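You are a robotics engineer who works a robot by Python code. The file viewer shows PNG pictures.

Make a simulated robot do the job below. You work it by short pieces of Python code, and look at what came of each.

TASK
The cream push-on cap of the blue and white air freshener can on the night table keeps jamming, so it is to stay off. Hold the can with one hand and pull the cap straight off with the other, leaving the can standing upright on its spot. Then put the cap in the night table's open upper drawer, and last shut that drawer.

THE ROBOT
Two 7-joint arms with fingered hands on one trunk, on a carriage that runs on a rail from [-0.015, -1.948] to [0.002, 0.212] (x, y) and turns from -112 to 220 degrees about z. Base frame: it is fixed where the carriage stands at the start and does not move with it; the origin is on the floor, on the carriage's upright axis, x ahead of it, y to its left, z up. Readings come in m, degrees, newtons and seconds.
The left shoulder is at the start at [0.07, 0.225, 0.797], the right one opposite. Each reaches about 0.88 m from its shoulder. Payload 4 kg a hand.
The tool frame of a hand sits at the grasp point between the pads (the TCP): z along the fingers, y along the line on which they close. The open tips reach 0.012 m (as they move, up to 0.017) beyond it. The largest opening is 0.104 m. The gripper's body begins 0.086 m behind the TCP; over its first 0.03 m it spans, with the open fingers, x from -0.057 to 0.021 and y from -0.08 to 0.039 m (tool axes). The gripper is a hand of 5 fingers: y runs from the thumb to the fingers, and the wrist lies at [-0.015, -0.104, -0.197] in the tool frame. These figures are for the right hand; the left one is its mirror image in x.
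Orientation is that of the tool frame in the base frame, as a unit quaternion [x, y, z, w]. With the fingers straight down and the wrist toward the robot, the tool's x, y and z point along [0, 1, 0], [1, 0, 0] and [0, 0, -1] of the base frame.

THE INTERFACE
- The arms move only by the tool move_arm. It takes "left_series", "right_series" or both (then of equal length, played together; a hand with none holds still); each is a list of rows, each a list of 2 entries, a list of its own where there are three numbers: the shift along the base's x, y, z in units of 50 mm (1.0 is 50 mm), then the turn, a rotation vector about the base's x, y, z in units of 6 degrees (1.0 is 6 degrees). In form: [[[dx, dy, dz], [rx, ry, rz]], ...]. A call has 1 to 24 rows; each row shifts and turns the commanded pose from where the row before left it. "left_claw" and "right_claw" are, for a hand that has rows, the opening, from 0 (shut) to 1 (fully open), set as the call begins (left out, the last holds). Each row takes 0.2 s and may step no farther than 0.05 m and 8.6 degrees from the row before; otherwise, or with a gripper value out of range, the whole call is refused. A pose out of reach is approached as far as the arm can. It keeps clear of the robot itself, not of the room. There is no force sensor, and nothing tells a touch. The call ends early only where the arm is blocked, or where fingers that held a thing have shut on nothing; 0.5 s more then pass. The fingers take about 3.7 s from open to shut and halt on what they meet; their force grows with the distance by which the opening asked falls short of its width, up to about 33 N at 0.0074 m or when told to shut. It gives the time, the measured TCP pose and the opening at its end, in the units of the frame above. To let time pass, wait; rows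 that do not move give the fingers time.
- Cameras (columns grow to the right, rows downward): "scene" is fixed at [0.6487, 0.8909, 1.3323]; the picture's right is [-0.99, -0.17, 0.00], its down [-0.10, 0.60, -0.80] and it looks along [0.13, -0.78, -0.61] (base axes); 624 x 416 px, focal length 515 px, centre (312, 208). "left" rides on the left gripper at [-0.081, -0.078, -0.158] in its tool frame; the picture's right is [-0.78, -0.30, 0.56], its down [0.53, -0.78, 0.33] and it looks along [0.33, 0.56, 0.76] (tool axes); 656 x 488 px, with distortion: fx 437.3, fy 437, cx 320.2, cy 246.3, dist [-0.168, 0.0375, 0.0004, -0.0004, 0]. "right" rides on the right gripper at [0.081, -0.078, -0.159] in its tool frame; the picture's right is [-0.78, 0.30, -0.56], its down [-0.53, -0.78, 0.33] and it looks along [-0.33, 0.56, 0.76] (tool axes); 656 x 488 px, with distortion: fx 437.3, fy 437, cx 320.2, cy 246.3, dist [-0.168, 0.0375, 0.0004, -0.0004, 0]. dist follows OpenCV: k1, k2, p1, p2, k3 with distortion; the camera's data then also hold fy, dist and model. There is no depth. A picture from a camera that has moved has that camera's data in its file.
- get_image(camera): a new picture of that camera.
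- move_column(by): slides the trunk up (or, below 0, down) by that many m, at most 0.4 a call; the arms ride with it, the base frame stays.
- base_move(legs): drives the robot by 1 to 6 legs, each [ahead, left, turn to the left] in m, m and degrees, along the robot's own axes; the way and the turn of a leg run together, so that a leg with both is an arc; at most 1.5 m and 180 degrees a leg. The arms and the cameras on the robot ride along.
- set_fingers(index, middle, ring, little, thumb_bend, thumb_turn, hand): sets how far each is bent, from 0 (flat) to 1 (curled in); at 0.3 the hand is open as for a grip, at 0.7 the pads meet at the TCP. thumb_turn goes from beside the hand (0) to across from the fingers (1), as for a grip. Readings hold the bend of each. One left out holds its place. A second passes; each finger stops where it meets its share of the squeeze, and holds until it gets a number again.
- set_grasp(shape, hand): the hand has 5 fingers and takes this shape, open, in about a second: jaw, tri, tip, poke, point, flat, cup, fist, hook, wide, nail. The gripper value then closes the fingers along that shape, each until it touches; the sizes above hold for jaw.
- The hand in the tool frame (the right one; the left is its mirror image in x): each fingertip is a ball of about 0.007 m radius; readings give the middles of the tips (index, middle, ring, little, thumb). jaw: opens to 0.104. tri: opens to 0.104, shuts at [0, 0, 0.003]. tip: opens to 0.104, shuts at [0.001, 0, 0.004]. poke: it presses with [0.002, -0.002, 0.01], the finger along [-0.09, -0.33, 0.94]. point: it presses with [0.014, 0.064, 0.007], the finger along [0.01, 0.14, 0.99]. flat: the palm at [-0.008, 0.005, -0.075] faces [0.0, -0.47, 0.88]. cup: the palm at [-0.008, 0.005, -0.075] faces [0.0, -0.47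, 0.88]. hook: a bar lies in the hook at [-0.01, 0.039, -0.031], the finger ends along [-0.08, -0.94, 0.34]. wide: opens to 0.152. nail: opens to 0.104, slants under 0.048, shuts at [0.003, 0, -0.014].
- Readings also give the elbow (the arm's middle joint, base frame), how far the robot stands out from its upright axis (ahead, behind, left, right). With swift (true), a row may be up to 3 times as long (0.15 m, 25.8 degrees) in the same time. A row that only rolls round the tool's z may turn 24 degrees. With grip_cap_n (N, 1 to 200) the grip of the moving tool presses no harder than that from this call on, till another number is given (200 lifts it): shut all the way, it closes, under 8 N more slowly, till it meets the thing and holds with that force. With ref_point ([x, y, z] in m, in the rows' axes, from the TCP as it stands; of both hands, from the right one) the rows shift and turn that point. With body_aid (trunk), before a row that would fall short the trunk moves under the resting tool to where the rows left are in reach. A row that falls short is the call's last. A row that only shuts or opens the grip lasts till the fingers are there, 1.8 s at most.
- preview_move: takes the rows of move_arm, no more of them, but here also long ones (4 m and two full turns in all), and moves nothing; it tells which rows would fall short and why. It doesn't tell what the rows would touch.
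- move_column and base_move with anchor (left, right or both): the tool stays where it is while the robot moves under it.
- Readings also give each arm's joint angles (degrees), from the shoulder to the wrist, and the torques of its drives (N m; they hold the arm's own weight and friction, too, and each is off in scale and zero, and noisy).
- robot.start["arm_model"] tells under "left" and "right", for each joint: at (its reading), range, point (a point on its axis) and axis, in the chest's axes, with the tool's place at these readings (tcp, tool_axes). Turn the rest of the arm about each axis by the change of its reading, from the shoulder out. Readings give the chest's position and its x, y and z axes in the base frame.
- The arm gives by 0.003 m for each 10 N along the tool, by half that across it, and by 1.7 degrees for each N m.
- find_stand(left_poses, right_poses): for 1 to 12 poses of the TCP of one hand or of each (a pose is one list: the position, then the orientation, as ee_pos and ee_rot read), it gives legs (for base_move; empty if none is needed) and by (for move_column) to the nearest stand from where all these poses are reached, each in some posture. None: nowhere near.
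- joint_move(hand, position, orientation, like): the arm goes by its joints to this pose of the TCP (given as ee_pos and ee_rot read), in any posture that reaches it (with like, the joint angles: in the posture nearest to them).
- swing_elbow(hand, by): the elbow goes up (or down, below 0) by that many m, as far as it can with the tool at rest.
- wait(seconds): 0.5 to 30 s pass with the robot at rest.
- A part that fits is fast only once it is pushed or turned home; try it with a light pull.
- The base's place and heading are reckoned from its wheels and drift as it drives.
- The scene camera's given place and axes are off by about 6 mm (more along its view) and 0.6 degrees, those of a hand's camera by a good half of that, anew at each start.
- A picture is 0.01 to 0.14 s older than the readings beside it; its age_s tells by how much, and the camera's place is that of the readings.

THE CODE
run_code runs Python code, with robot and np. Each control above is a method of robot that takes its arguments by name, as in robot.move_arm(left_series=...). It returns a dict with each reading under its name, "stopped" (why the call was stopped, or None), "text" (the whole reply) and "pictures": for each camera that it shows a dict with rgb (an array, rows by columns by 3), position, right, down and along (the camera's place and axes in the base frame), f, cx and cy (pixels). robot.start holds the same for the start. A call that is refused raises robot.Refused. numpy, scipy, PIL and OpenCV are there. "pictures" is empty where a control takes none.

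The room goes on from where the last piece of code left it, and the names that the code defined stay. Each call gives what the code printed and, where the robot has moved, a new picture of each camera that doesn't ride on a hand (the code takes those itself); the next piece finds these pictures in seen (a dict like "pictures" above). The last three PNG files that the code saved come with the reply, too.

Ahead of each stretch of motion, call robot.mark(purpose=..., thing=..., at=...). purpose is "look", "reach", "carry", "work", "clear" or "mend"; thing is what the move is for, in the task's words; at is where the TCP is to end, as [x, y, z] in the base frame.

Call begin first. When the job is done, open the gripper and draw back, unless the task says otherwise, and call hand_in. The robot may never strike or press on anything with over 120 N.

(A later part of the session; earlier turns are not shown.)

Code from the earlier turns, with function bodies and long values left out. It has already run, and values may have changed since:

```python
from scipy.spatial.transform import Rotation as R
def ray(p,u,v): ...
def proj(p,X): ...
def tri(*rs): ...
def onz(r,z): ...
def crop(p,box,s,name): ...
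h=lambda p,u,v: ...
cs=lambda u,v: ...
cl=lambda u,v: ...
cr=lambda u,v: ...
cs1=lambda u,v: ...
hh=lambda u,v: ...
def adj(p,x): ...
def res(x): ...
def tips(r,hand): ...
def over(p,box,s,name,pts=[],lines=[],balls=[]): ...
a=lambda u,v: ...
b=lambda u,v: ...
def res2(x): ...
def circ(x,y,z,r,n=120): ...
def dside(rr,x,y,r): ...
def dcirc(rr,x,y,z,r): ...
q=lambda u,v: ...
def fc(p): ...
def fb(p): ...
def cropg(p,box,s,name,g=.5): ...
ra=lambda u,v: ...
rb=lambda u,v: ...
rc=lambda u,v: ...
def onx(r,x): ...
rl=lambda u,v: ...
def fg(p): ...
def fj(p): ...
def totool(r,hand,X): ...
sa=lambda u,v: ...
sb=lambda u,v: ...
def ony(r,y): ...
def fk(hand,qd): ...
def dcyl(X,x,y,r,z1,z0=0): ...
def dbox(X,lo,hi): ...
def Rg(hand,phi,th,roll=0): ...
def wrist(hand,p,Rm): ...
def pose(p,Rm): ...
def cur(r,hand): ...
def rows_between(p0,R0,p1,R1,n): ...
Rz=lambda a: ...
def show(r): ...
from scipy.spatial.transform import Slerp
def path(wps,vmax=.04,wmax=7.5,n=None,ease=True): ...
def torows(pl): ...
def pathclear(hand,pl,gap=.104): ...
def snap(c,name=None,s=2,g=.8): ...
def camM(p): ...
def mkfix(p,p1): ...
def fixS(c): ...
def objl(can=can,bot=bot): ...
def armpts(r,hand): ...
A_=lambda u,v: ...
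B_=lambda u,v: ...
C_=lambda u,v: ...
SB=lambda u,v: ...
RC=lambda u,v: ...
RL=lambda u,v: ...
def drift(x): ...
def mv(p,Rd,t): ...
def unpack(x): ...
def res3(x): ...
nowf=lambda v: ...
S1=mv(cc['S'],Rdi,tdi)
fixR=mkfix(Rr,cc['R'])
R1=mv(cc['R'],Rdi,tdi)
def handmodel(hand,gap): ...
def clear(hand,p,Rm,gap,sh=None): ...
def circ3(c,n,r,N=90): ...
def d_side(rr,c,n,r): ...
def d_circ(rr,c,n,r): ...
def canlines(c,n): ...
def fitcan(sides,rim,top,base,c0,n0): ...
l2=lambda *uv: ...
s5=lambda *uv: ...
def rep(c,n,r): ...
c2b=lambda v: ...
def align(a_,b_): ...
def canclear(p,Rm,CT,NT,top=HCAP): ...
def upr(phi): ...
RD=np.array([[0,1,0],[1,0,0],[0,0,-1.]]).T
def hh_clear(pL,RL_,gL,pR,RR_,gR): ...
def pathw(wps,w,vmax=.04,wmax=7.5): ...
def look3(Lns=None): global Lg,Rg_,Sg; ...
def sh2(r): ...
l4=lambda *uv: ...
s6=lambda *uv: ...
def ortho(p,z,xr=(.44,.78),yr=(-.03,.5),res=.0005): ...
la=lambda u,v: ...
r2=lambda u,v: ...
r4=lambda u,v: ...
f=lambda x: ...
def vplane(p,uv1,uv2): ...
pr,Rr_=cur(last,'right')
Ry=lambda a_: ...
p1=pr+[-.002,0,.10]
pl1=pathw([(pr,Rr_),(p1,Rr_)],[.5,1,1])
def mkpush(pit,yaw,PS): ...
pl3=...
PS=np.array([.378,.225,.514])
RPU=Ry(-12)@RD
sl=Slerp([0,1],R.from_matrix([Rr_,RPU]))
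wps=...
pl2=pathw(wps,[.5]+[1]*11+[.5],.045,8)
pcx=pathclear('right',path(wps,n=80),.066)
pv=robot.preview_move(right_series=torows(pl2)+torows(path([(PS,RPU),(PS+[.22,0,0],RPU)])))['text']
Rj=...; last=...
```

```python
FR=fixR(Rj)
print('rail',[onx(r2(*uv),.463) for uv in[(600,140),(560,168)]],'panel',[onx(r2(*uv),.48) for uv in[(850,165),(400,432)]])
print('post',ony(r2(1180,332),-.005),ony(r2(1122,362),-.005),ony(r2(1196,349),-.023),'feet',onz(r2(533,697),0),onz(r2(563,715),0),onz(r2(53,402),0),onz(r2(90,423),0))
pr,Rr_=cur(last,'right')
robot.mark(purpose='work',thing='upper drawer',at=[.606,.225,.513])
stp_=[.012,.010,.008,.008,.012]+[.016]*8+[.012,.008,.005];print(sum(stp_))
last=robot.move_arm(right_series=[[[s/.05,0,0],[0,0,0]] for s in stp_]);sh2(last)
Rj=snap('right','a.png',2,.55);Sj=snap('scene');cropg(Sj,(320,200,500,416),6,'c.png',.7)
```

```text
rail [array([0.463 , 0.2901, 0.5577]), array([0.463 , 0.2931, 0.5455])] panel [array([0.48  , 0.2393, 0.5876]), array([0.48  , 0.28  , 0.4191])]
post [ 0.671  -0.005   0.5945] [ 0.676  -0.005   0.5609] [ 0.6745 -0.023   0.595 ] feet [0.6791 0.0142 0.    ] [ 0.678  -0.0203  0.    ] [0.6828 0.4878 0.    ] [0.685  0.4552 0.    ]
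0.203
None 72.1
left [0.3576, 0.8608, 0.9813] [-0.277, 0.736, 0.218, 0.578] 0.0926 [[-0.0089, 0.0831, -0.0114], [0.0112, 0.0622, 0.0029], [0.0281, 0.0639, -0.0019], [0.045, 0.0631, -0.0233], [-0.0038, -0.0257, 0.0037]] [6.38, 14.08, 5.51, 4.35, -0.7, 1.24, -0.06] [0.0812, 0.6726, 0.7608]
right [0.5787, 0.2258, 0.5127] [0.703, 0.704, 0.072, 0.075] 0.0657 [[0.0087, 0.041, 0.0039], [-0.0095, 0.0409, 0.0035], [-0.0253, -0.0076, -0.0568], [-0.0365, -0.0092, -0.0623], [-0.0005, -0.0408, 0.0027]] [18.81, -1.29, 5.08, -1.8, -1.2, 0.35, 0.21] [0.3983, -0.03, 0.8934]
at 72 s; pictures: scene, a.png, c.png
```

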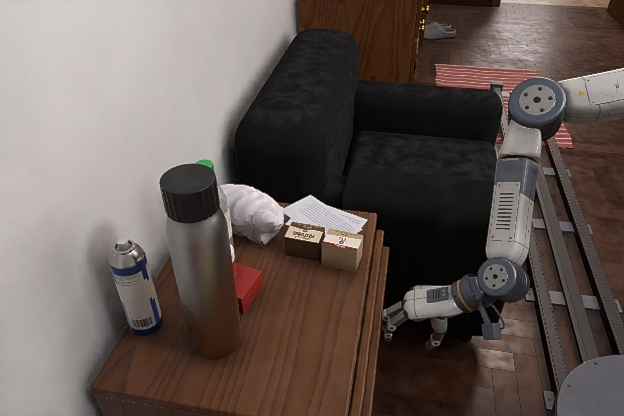

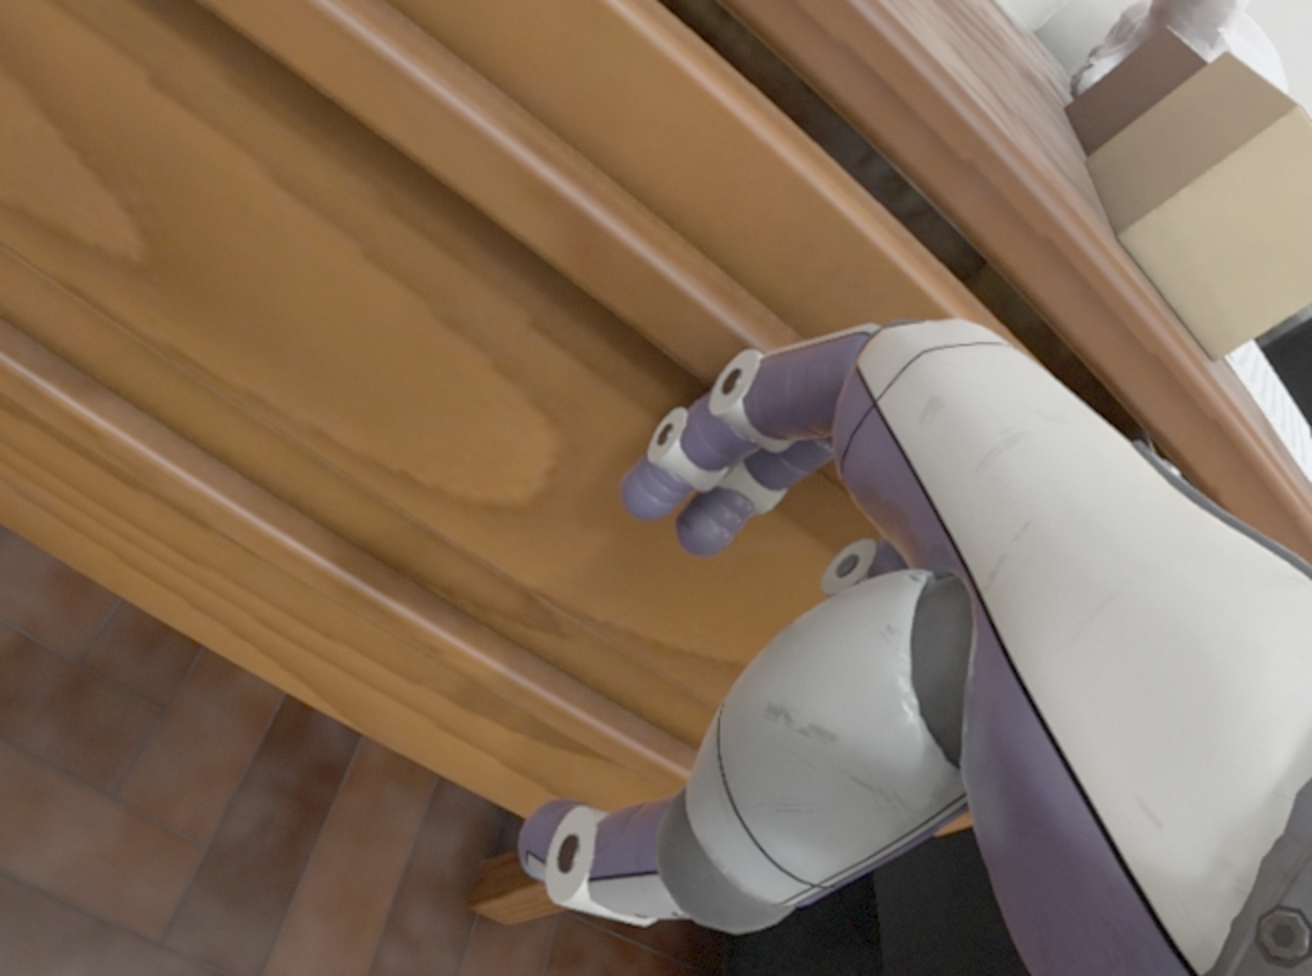

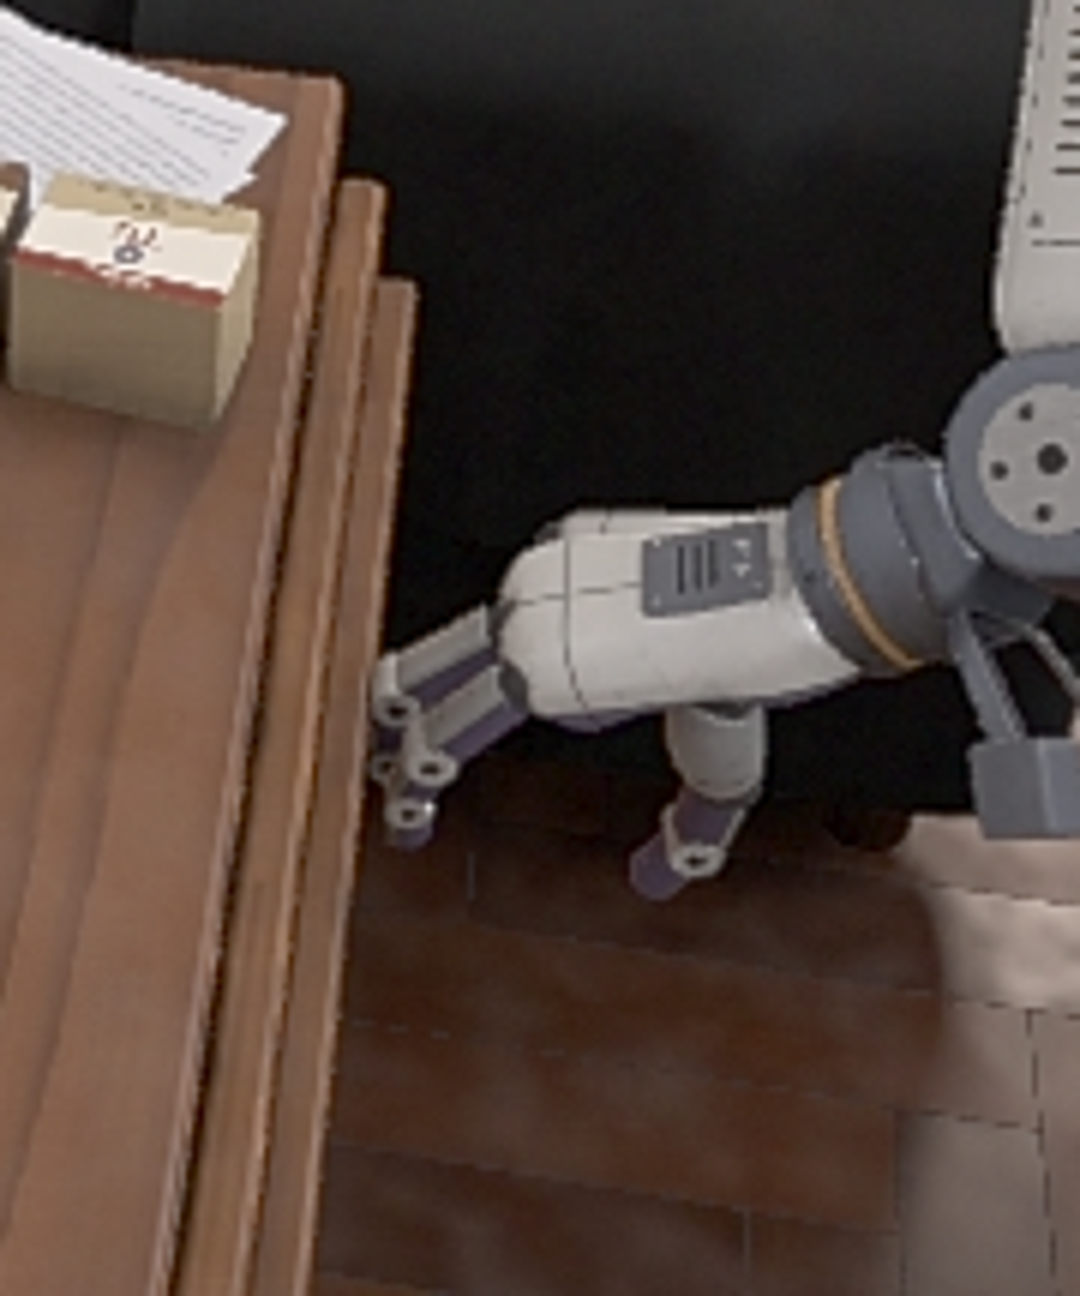

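```python
FR=fixR(Rj)
def xz(*rs):
    return tri(*[(o*[1,0,1],d*[1,0,1]/np.linalg.norm(d*[1,0,1])) for o,d in rs]+[(np.zeros(3),np.array([1.,0,0]))][:0])
print('lower rail',xz(r2(300,535),ray(R1,70+400/9-.5,250+633/9-.5)),[onx(r2(*uv),.662) for uv in[(0,352),(300,535),(650,762)]])
print('upper rail',onz(r2(600,222),.5575),onz(ray(S1,320+385/6-.5,200+600/6-.5),.556))
print('upper panel',onz(r2(800,167),.589),onz(ray(S1,320+338/6-.5,200+600/6-.5),.589),'table',onz(ray(S1,320+268/6-.5,200+600/6-.5),.618))
```

```text
lower rail (array([0.6765, 0.    , 0.3398]), [0.0, 0.0]) [array([0.662 , 0.414 , 0.3581]), array([0.662 , 0.2886, 0.3618]), array([0.662 , 0.105 , 0.3457])]
upper rail [0.6357 0.2825 0.5575] [0.6326 0.1726 0.556 ]
upper panel [0.6525 0.2564 0.589 ] [0.648  0.2063 0.589 ] table [0.6691 0.2373 0.618 ]
at 72 s; pictures: none, as the robot has not moved
```

```python
last=robot.move_arm(right_series=[[[s/.05,0,0],[0,0,0]] for s in(.007,.008,.007,.005,.004)]);sh2(last)
Rj=snap('right','a.png',2,.55);Sj=snap('scene');cropg(Sj,(320,200,500,416),6,'c.png',.7)
```

```text
None 73.6
left [0.354, 0.8597, 0.9821] [-0.278, 0.734, 0.218, 0.58] 0.0926 [[-0.0089, 0.0831, -0.0114], [0.0112, 0.0622, 0.0029], [0.0281, 0.0639, -0.0019], [0.045, 0.0631, -0.0233], [-0.0038, -0.0257, 0.0037]] [7.1, 14.47, 5.01, 3.78, -0.67, 1.16, -0.08] [0.0829, 0.6747, 0.7615]
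right [0.5949, 0.2287, 0.5143] [0.706, 0.696, 0.094, 0.088] 0.0597 [[0.0087, 0.041, 0.0039], [-0.0102, 0.0301, 0.0041], [-0.0253, -0.0076, -0.0568], [-0.0365, -0.0092, -0.0623], [-0.0005, -0.0408, 0.0027]] [30.33, 3.73, 7.43, -14.71, -4.36, 0.86, 0.12] [0.3962, -0.023, 0.8874]
at 74 s; pictures: scene, a.png, c.png
```

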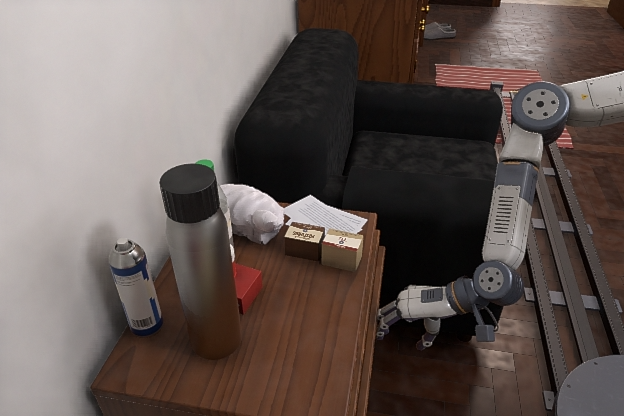

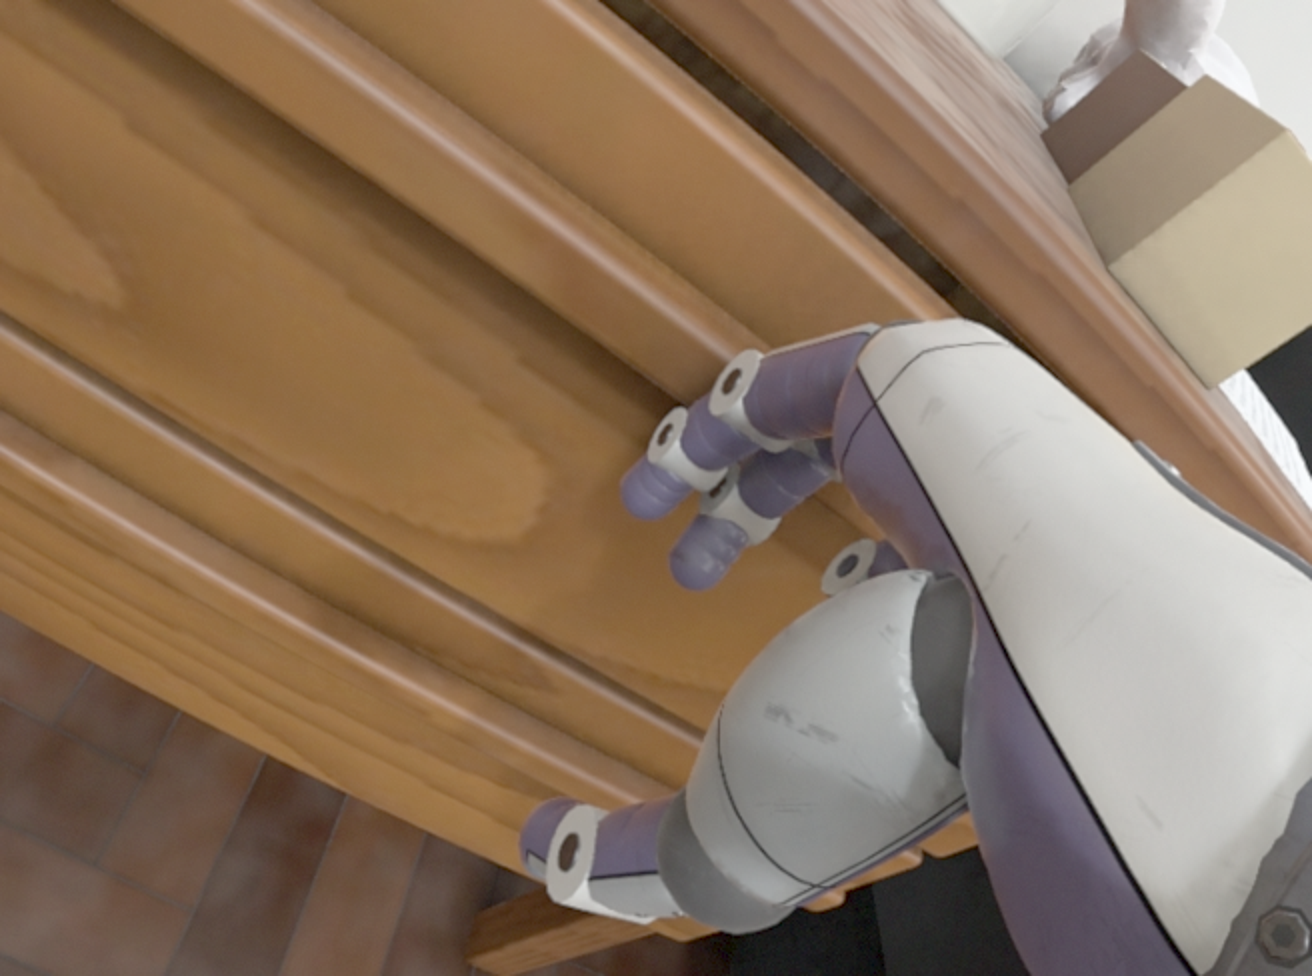

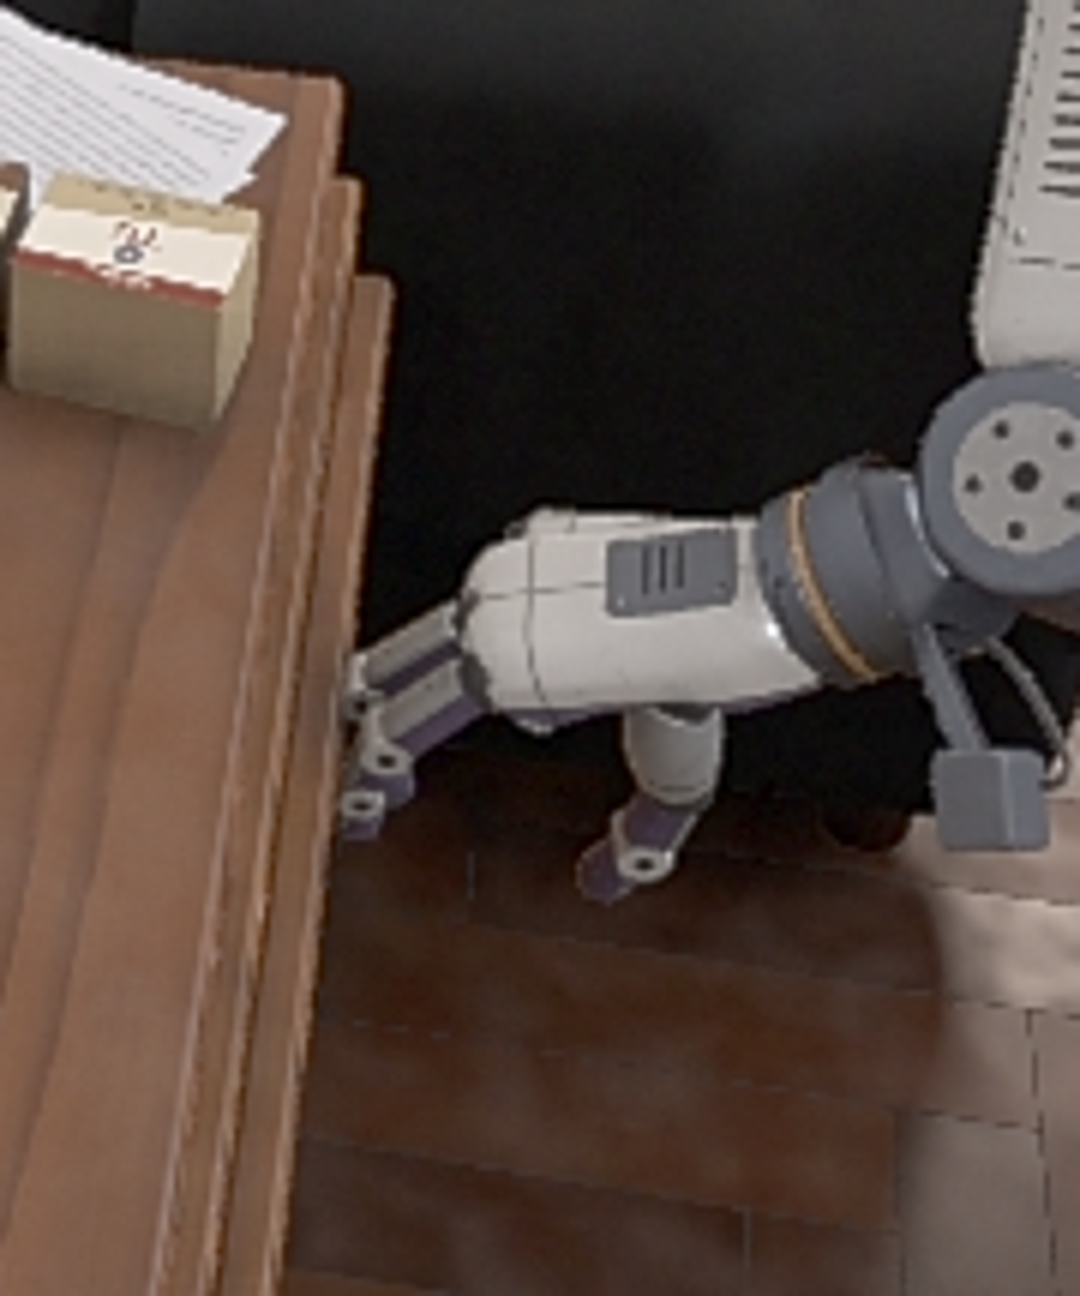

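```python
robot.mark(purpose='clear',thing='upper drawer',at=[.45,.225,.57])
last=robot.move_arm(right_series=[[[-s/.05,0,z/.05],[0,0,0]] for s,z in((.03,0),(.04,.005),(.04,.015),(.035,.022),(.015,.015))],right_claw=1.0);sh2(last)
Rk=snap('right','a.png',2,.55);Sk=snap('scene','b.png');cropg(Sk,(320,200,500,416),6,'c.png',.7)
```

```text
None 75.3
left [0.3567, 0.8612, 0.9816] [-0.277, 0.736, 0.218, 0.578] 0.0926 [[-0.0089, 0.0831, -0.0114], [0.0112, 0.0622, 0.0029], [0.0281, 0.0639, -0.0019], [0.045, 0.0631, -0.0233], [-0.0038, -0.0257, 0.0037]] [7.2, 14.69, 4.97, 3.93, -0.67, 1.14, -0.1] [0.0799, 0.6735, 0.761]
right [0.4504, 0.2244, 0.5725] [0.702, 0.704, 0.071, 0.076] 0.1041 [[0.0087, 0.0585, 0.0034], [-0.0078, 0.0597, 0.0043], [-0.0253, -0.0076, -0.0568], [-0.0365, -0.0092, -0.0623], [-0.0004, -0.0599, 0.0024]] [13.86, -1.44, 4.54, 0.65, -0.52, 0.33, 0.18] [0.4022, -0.0452, 0.9139]
at 75 s; pictures: scene, a.png, b.png, c.png
```

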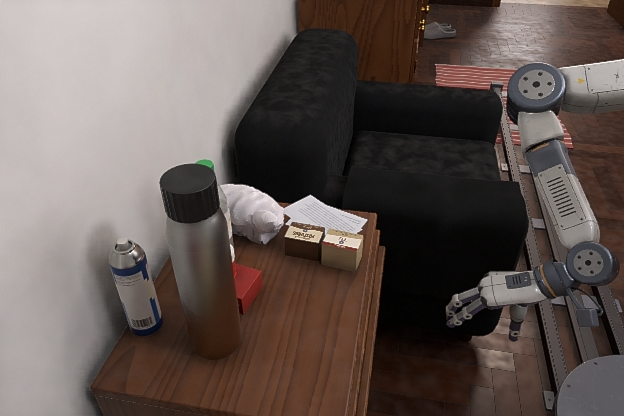

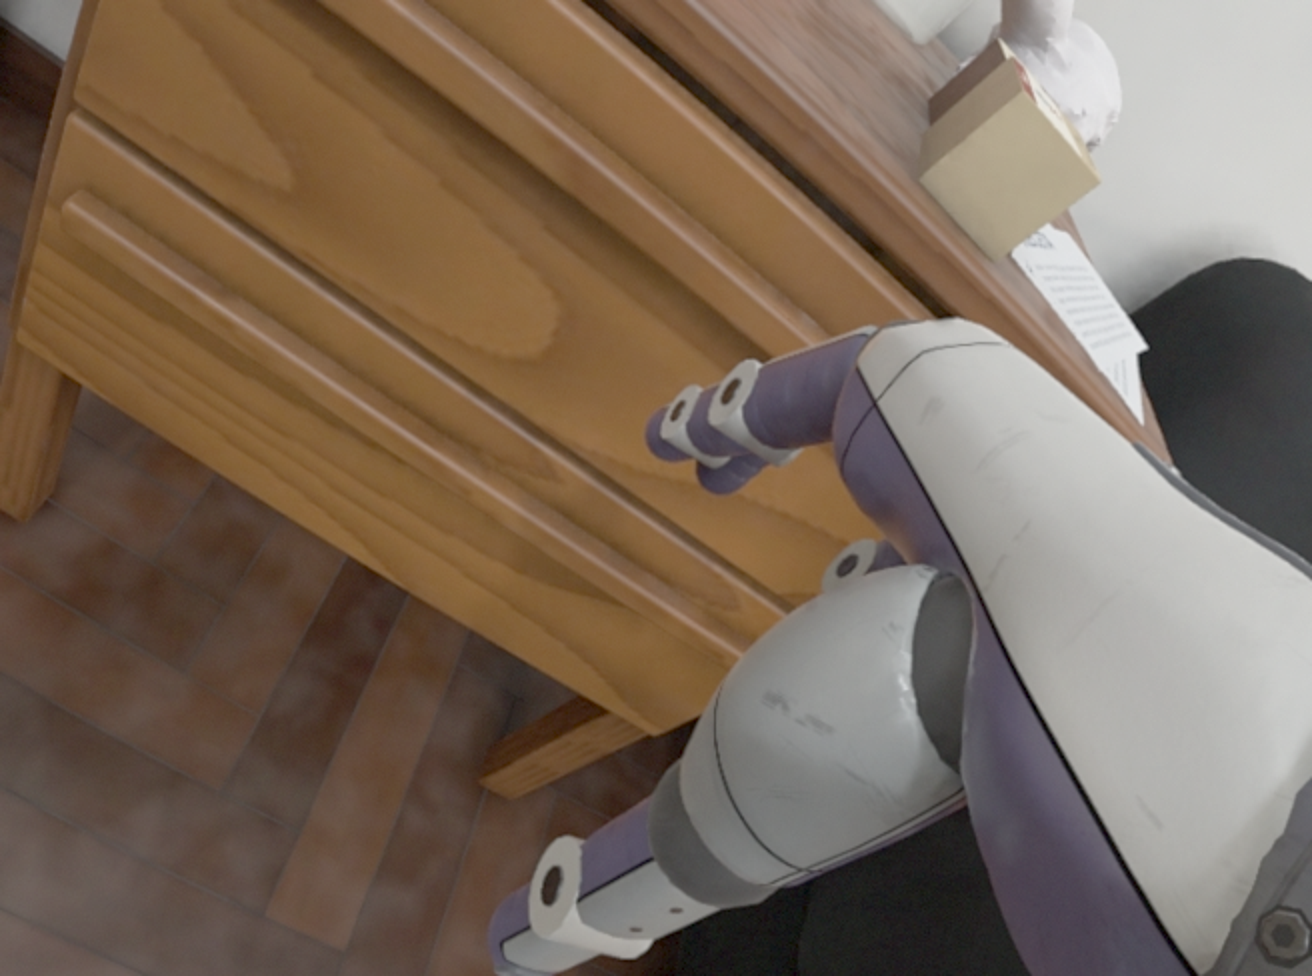

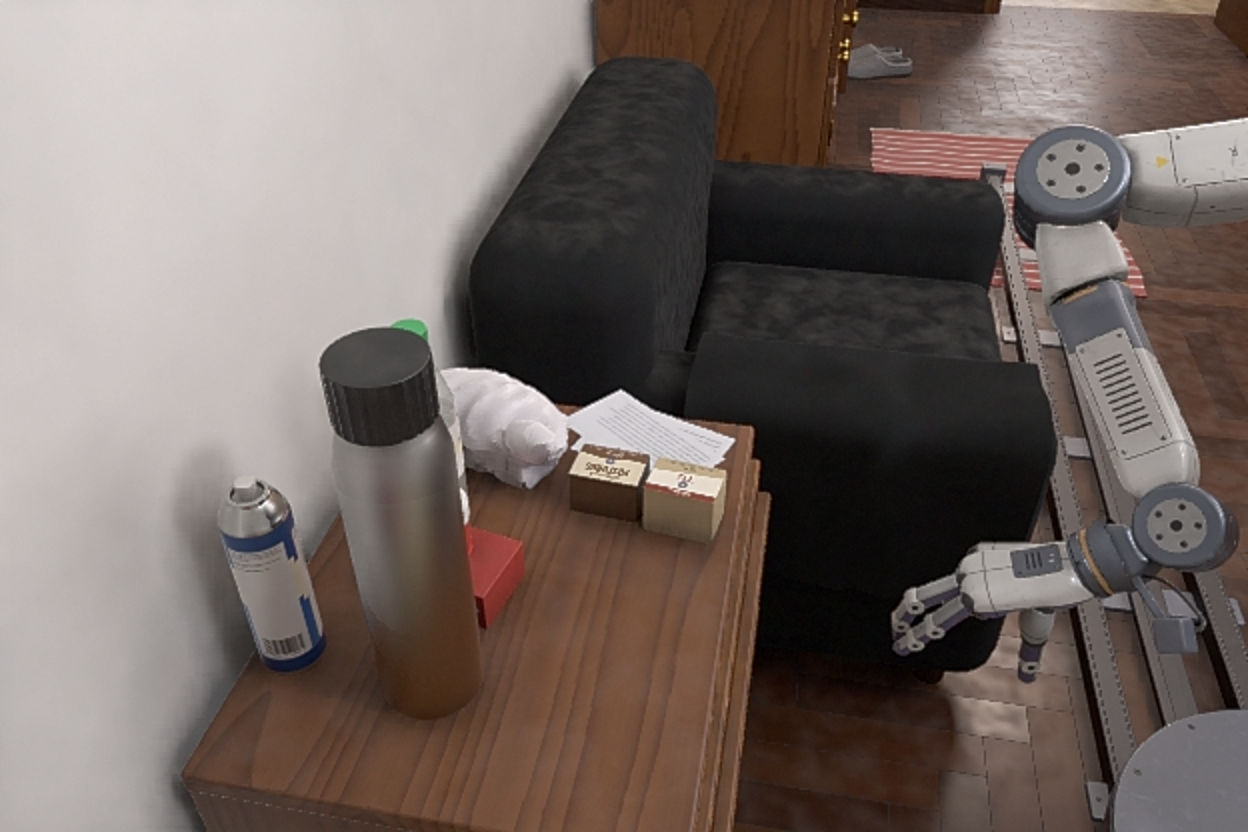

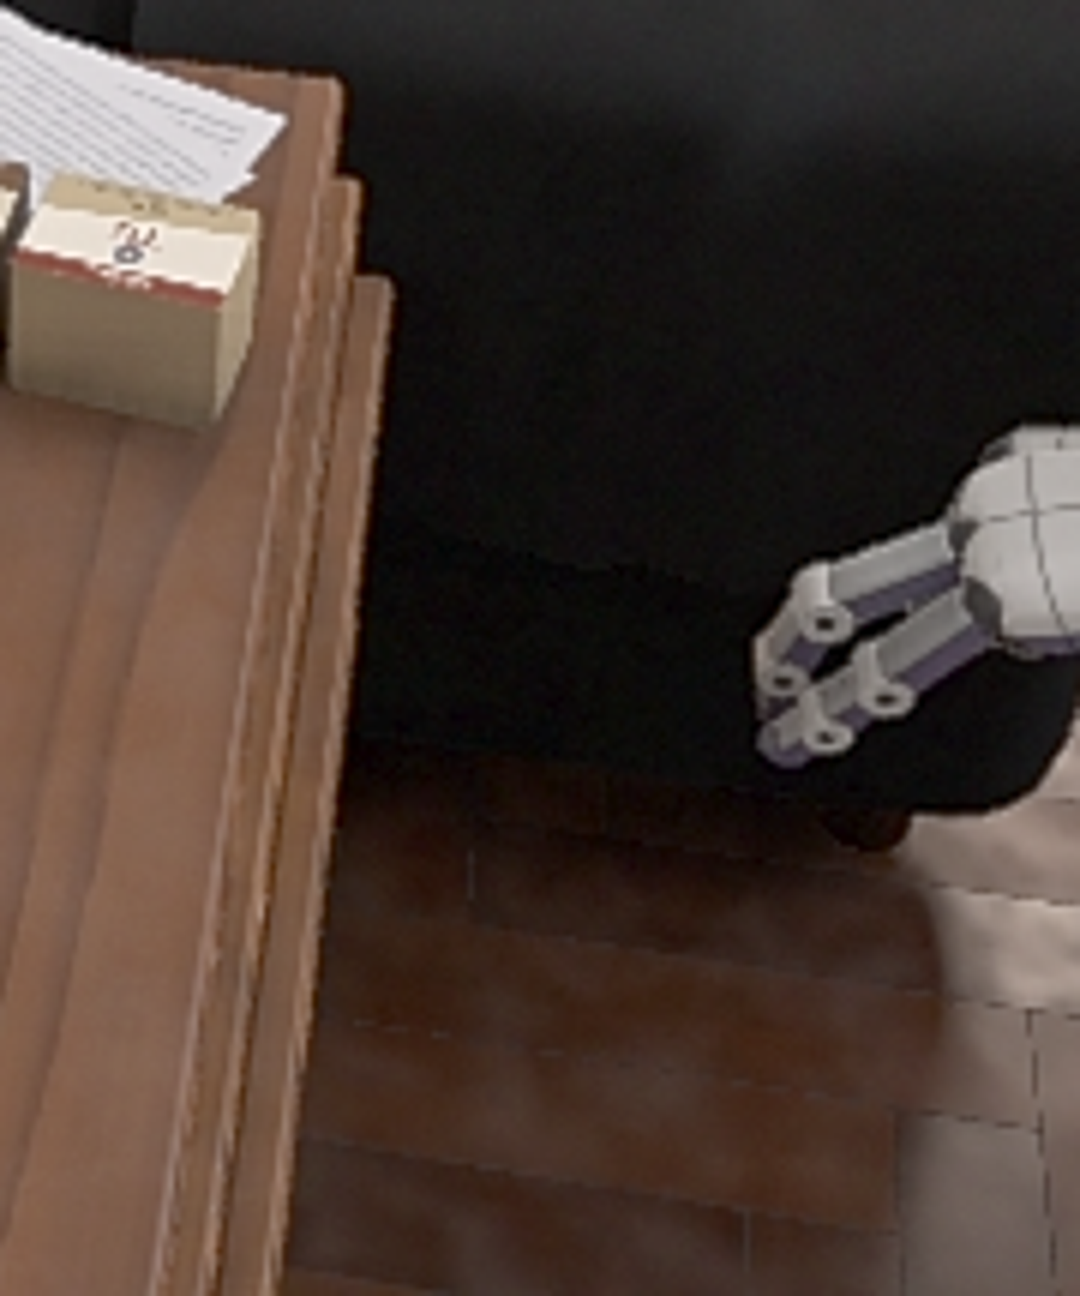

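Request:
hand_in()

```text
Handed in.
```

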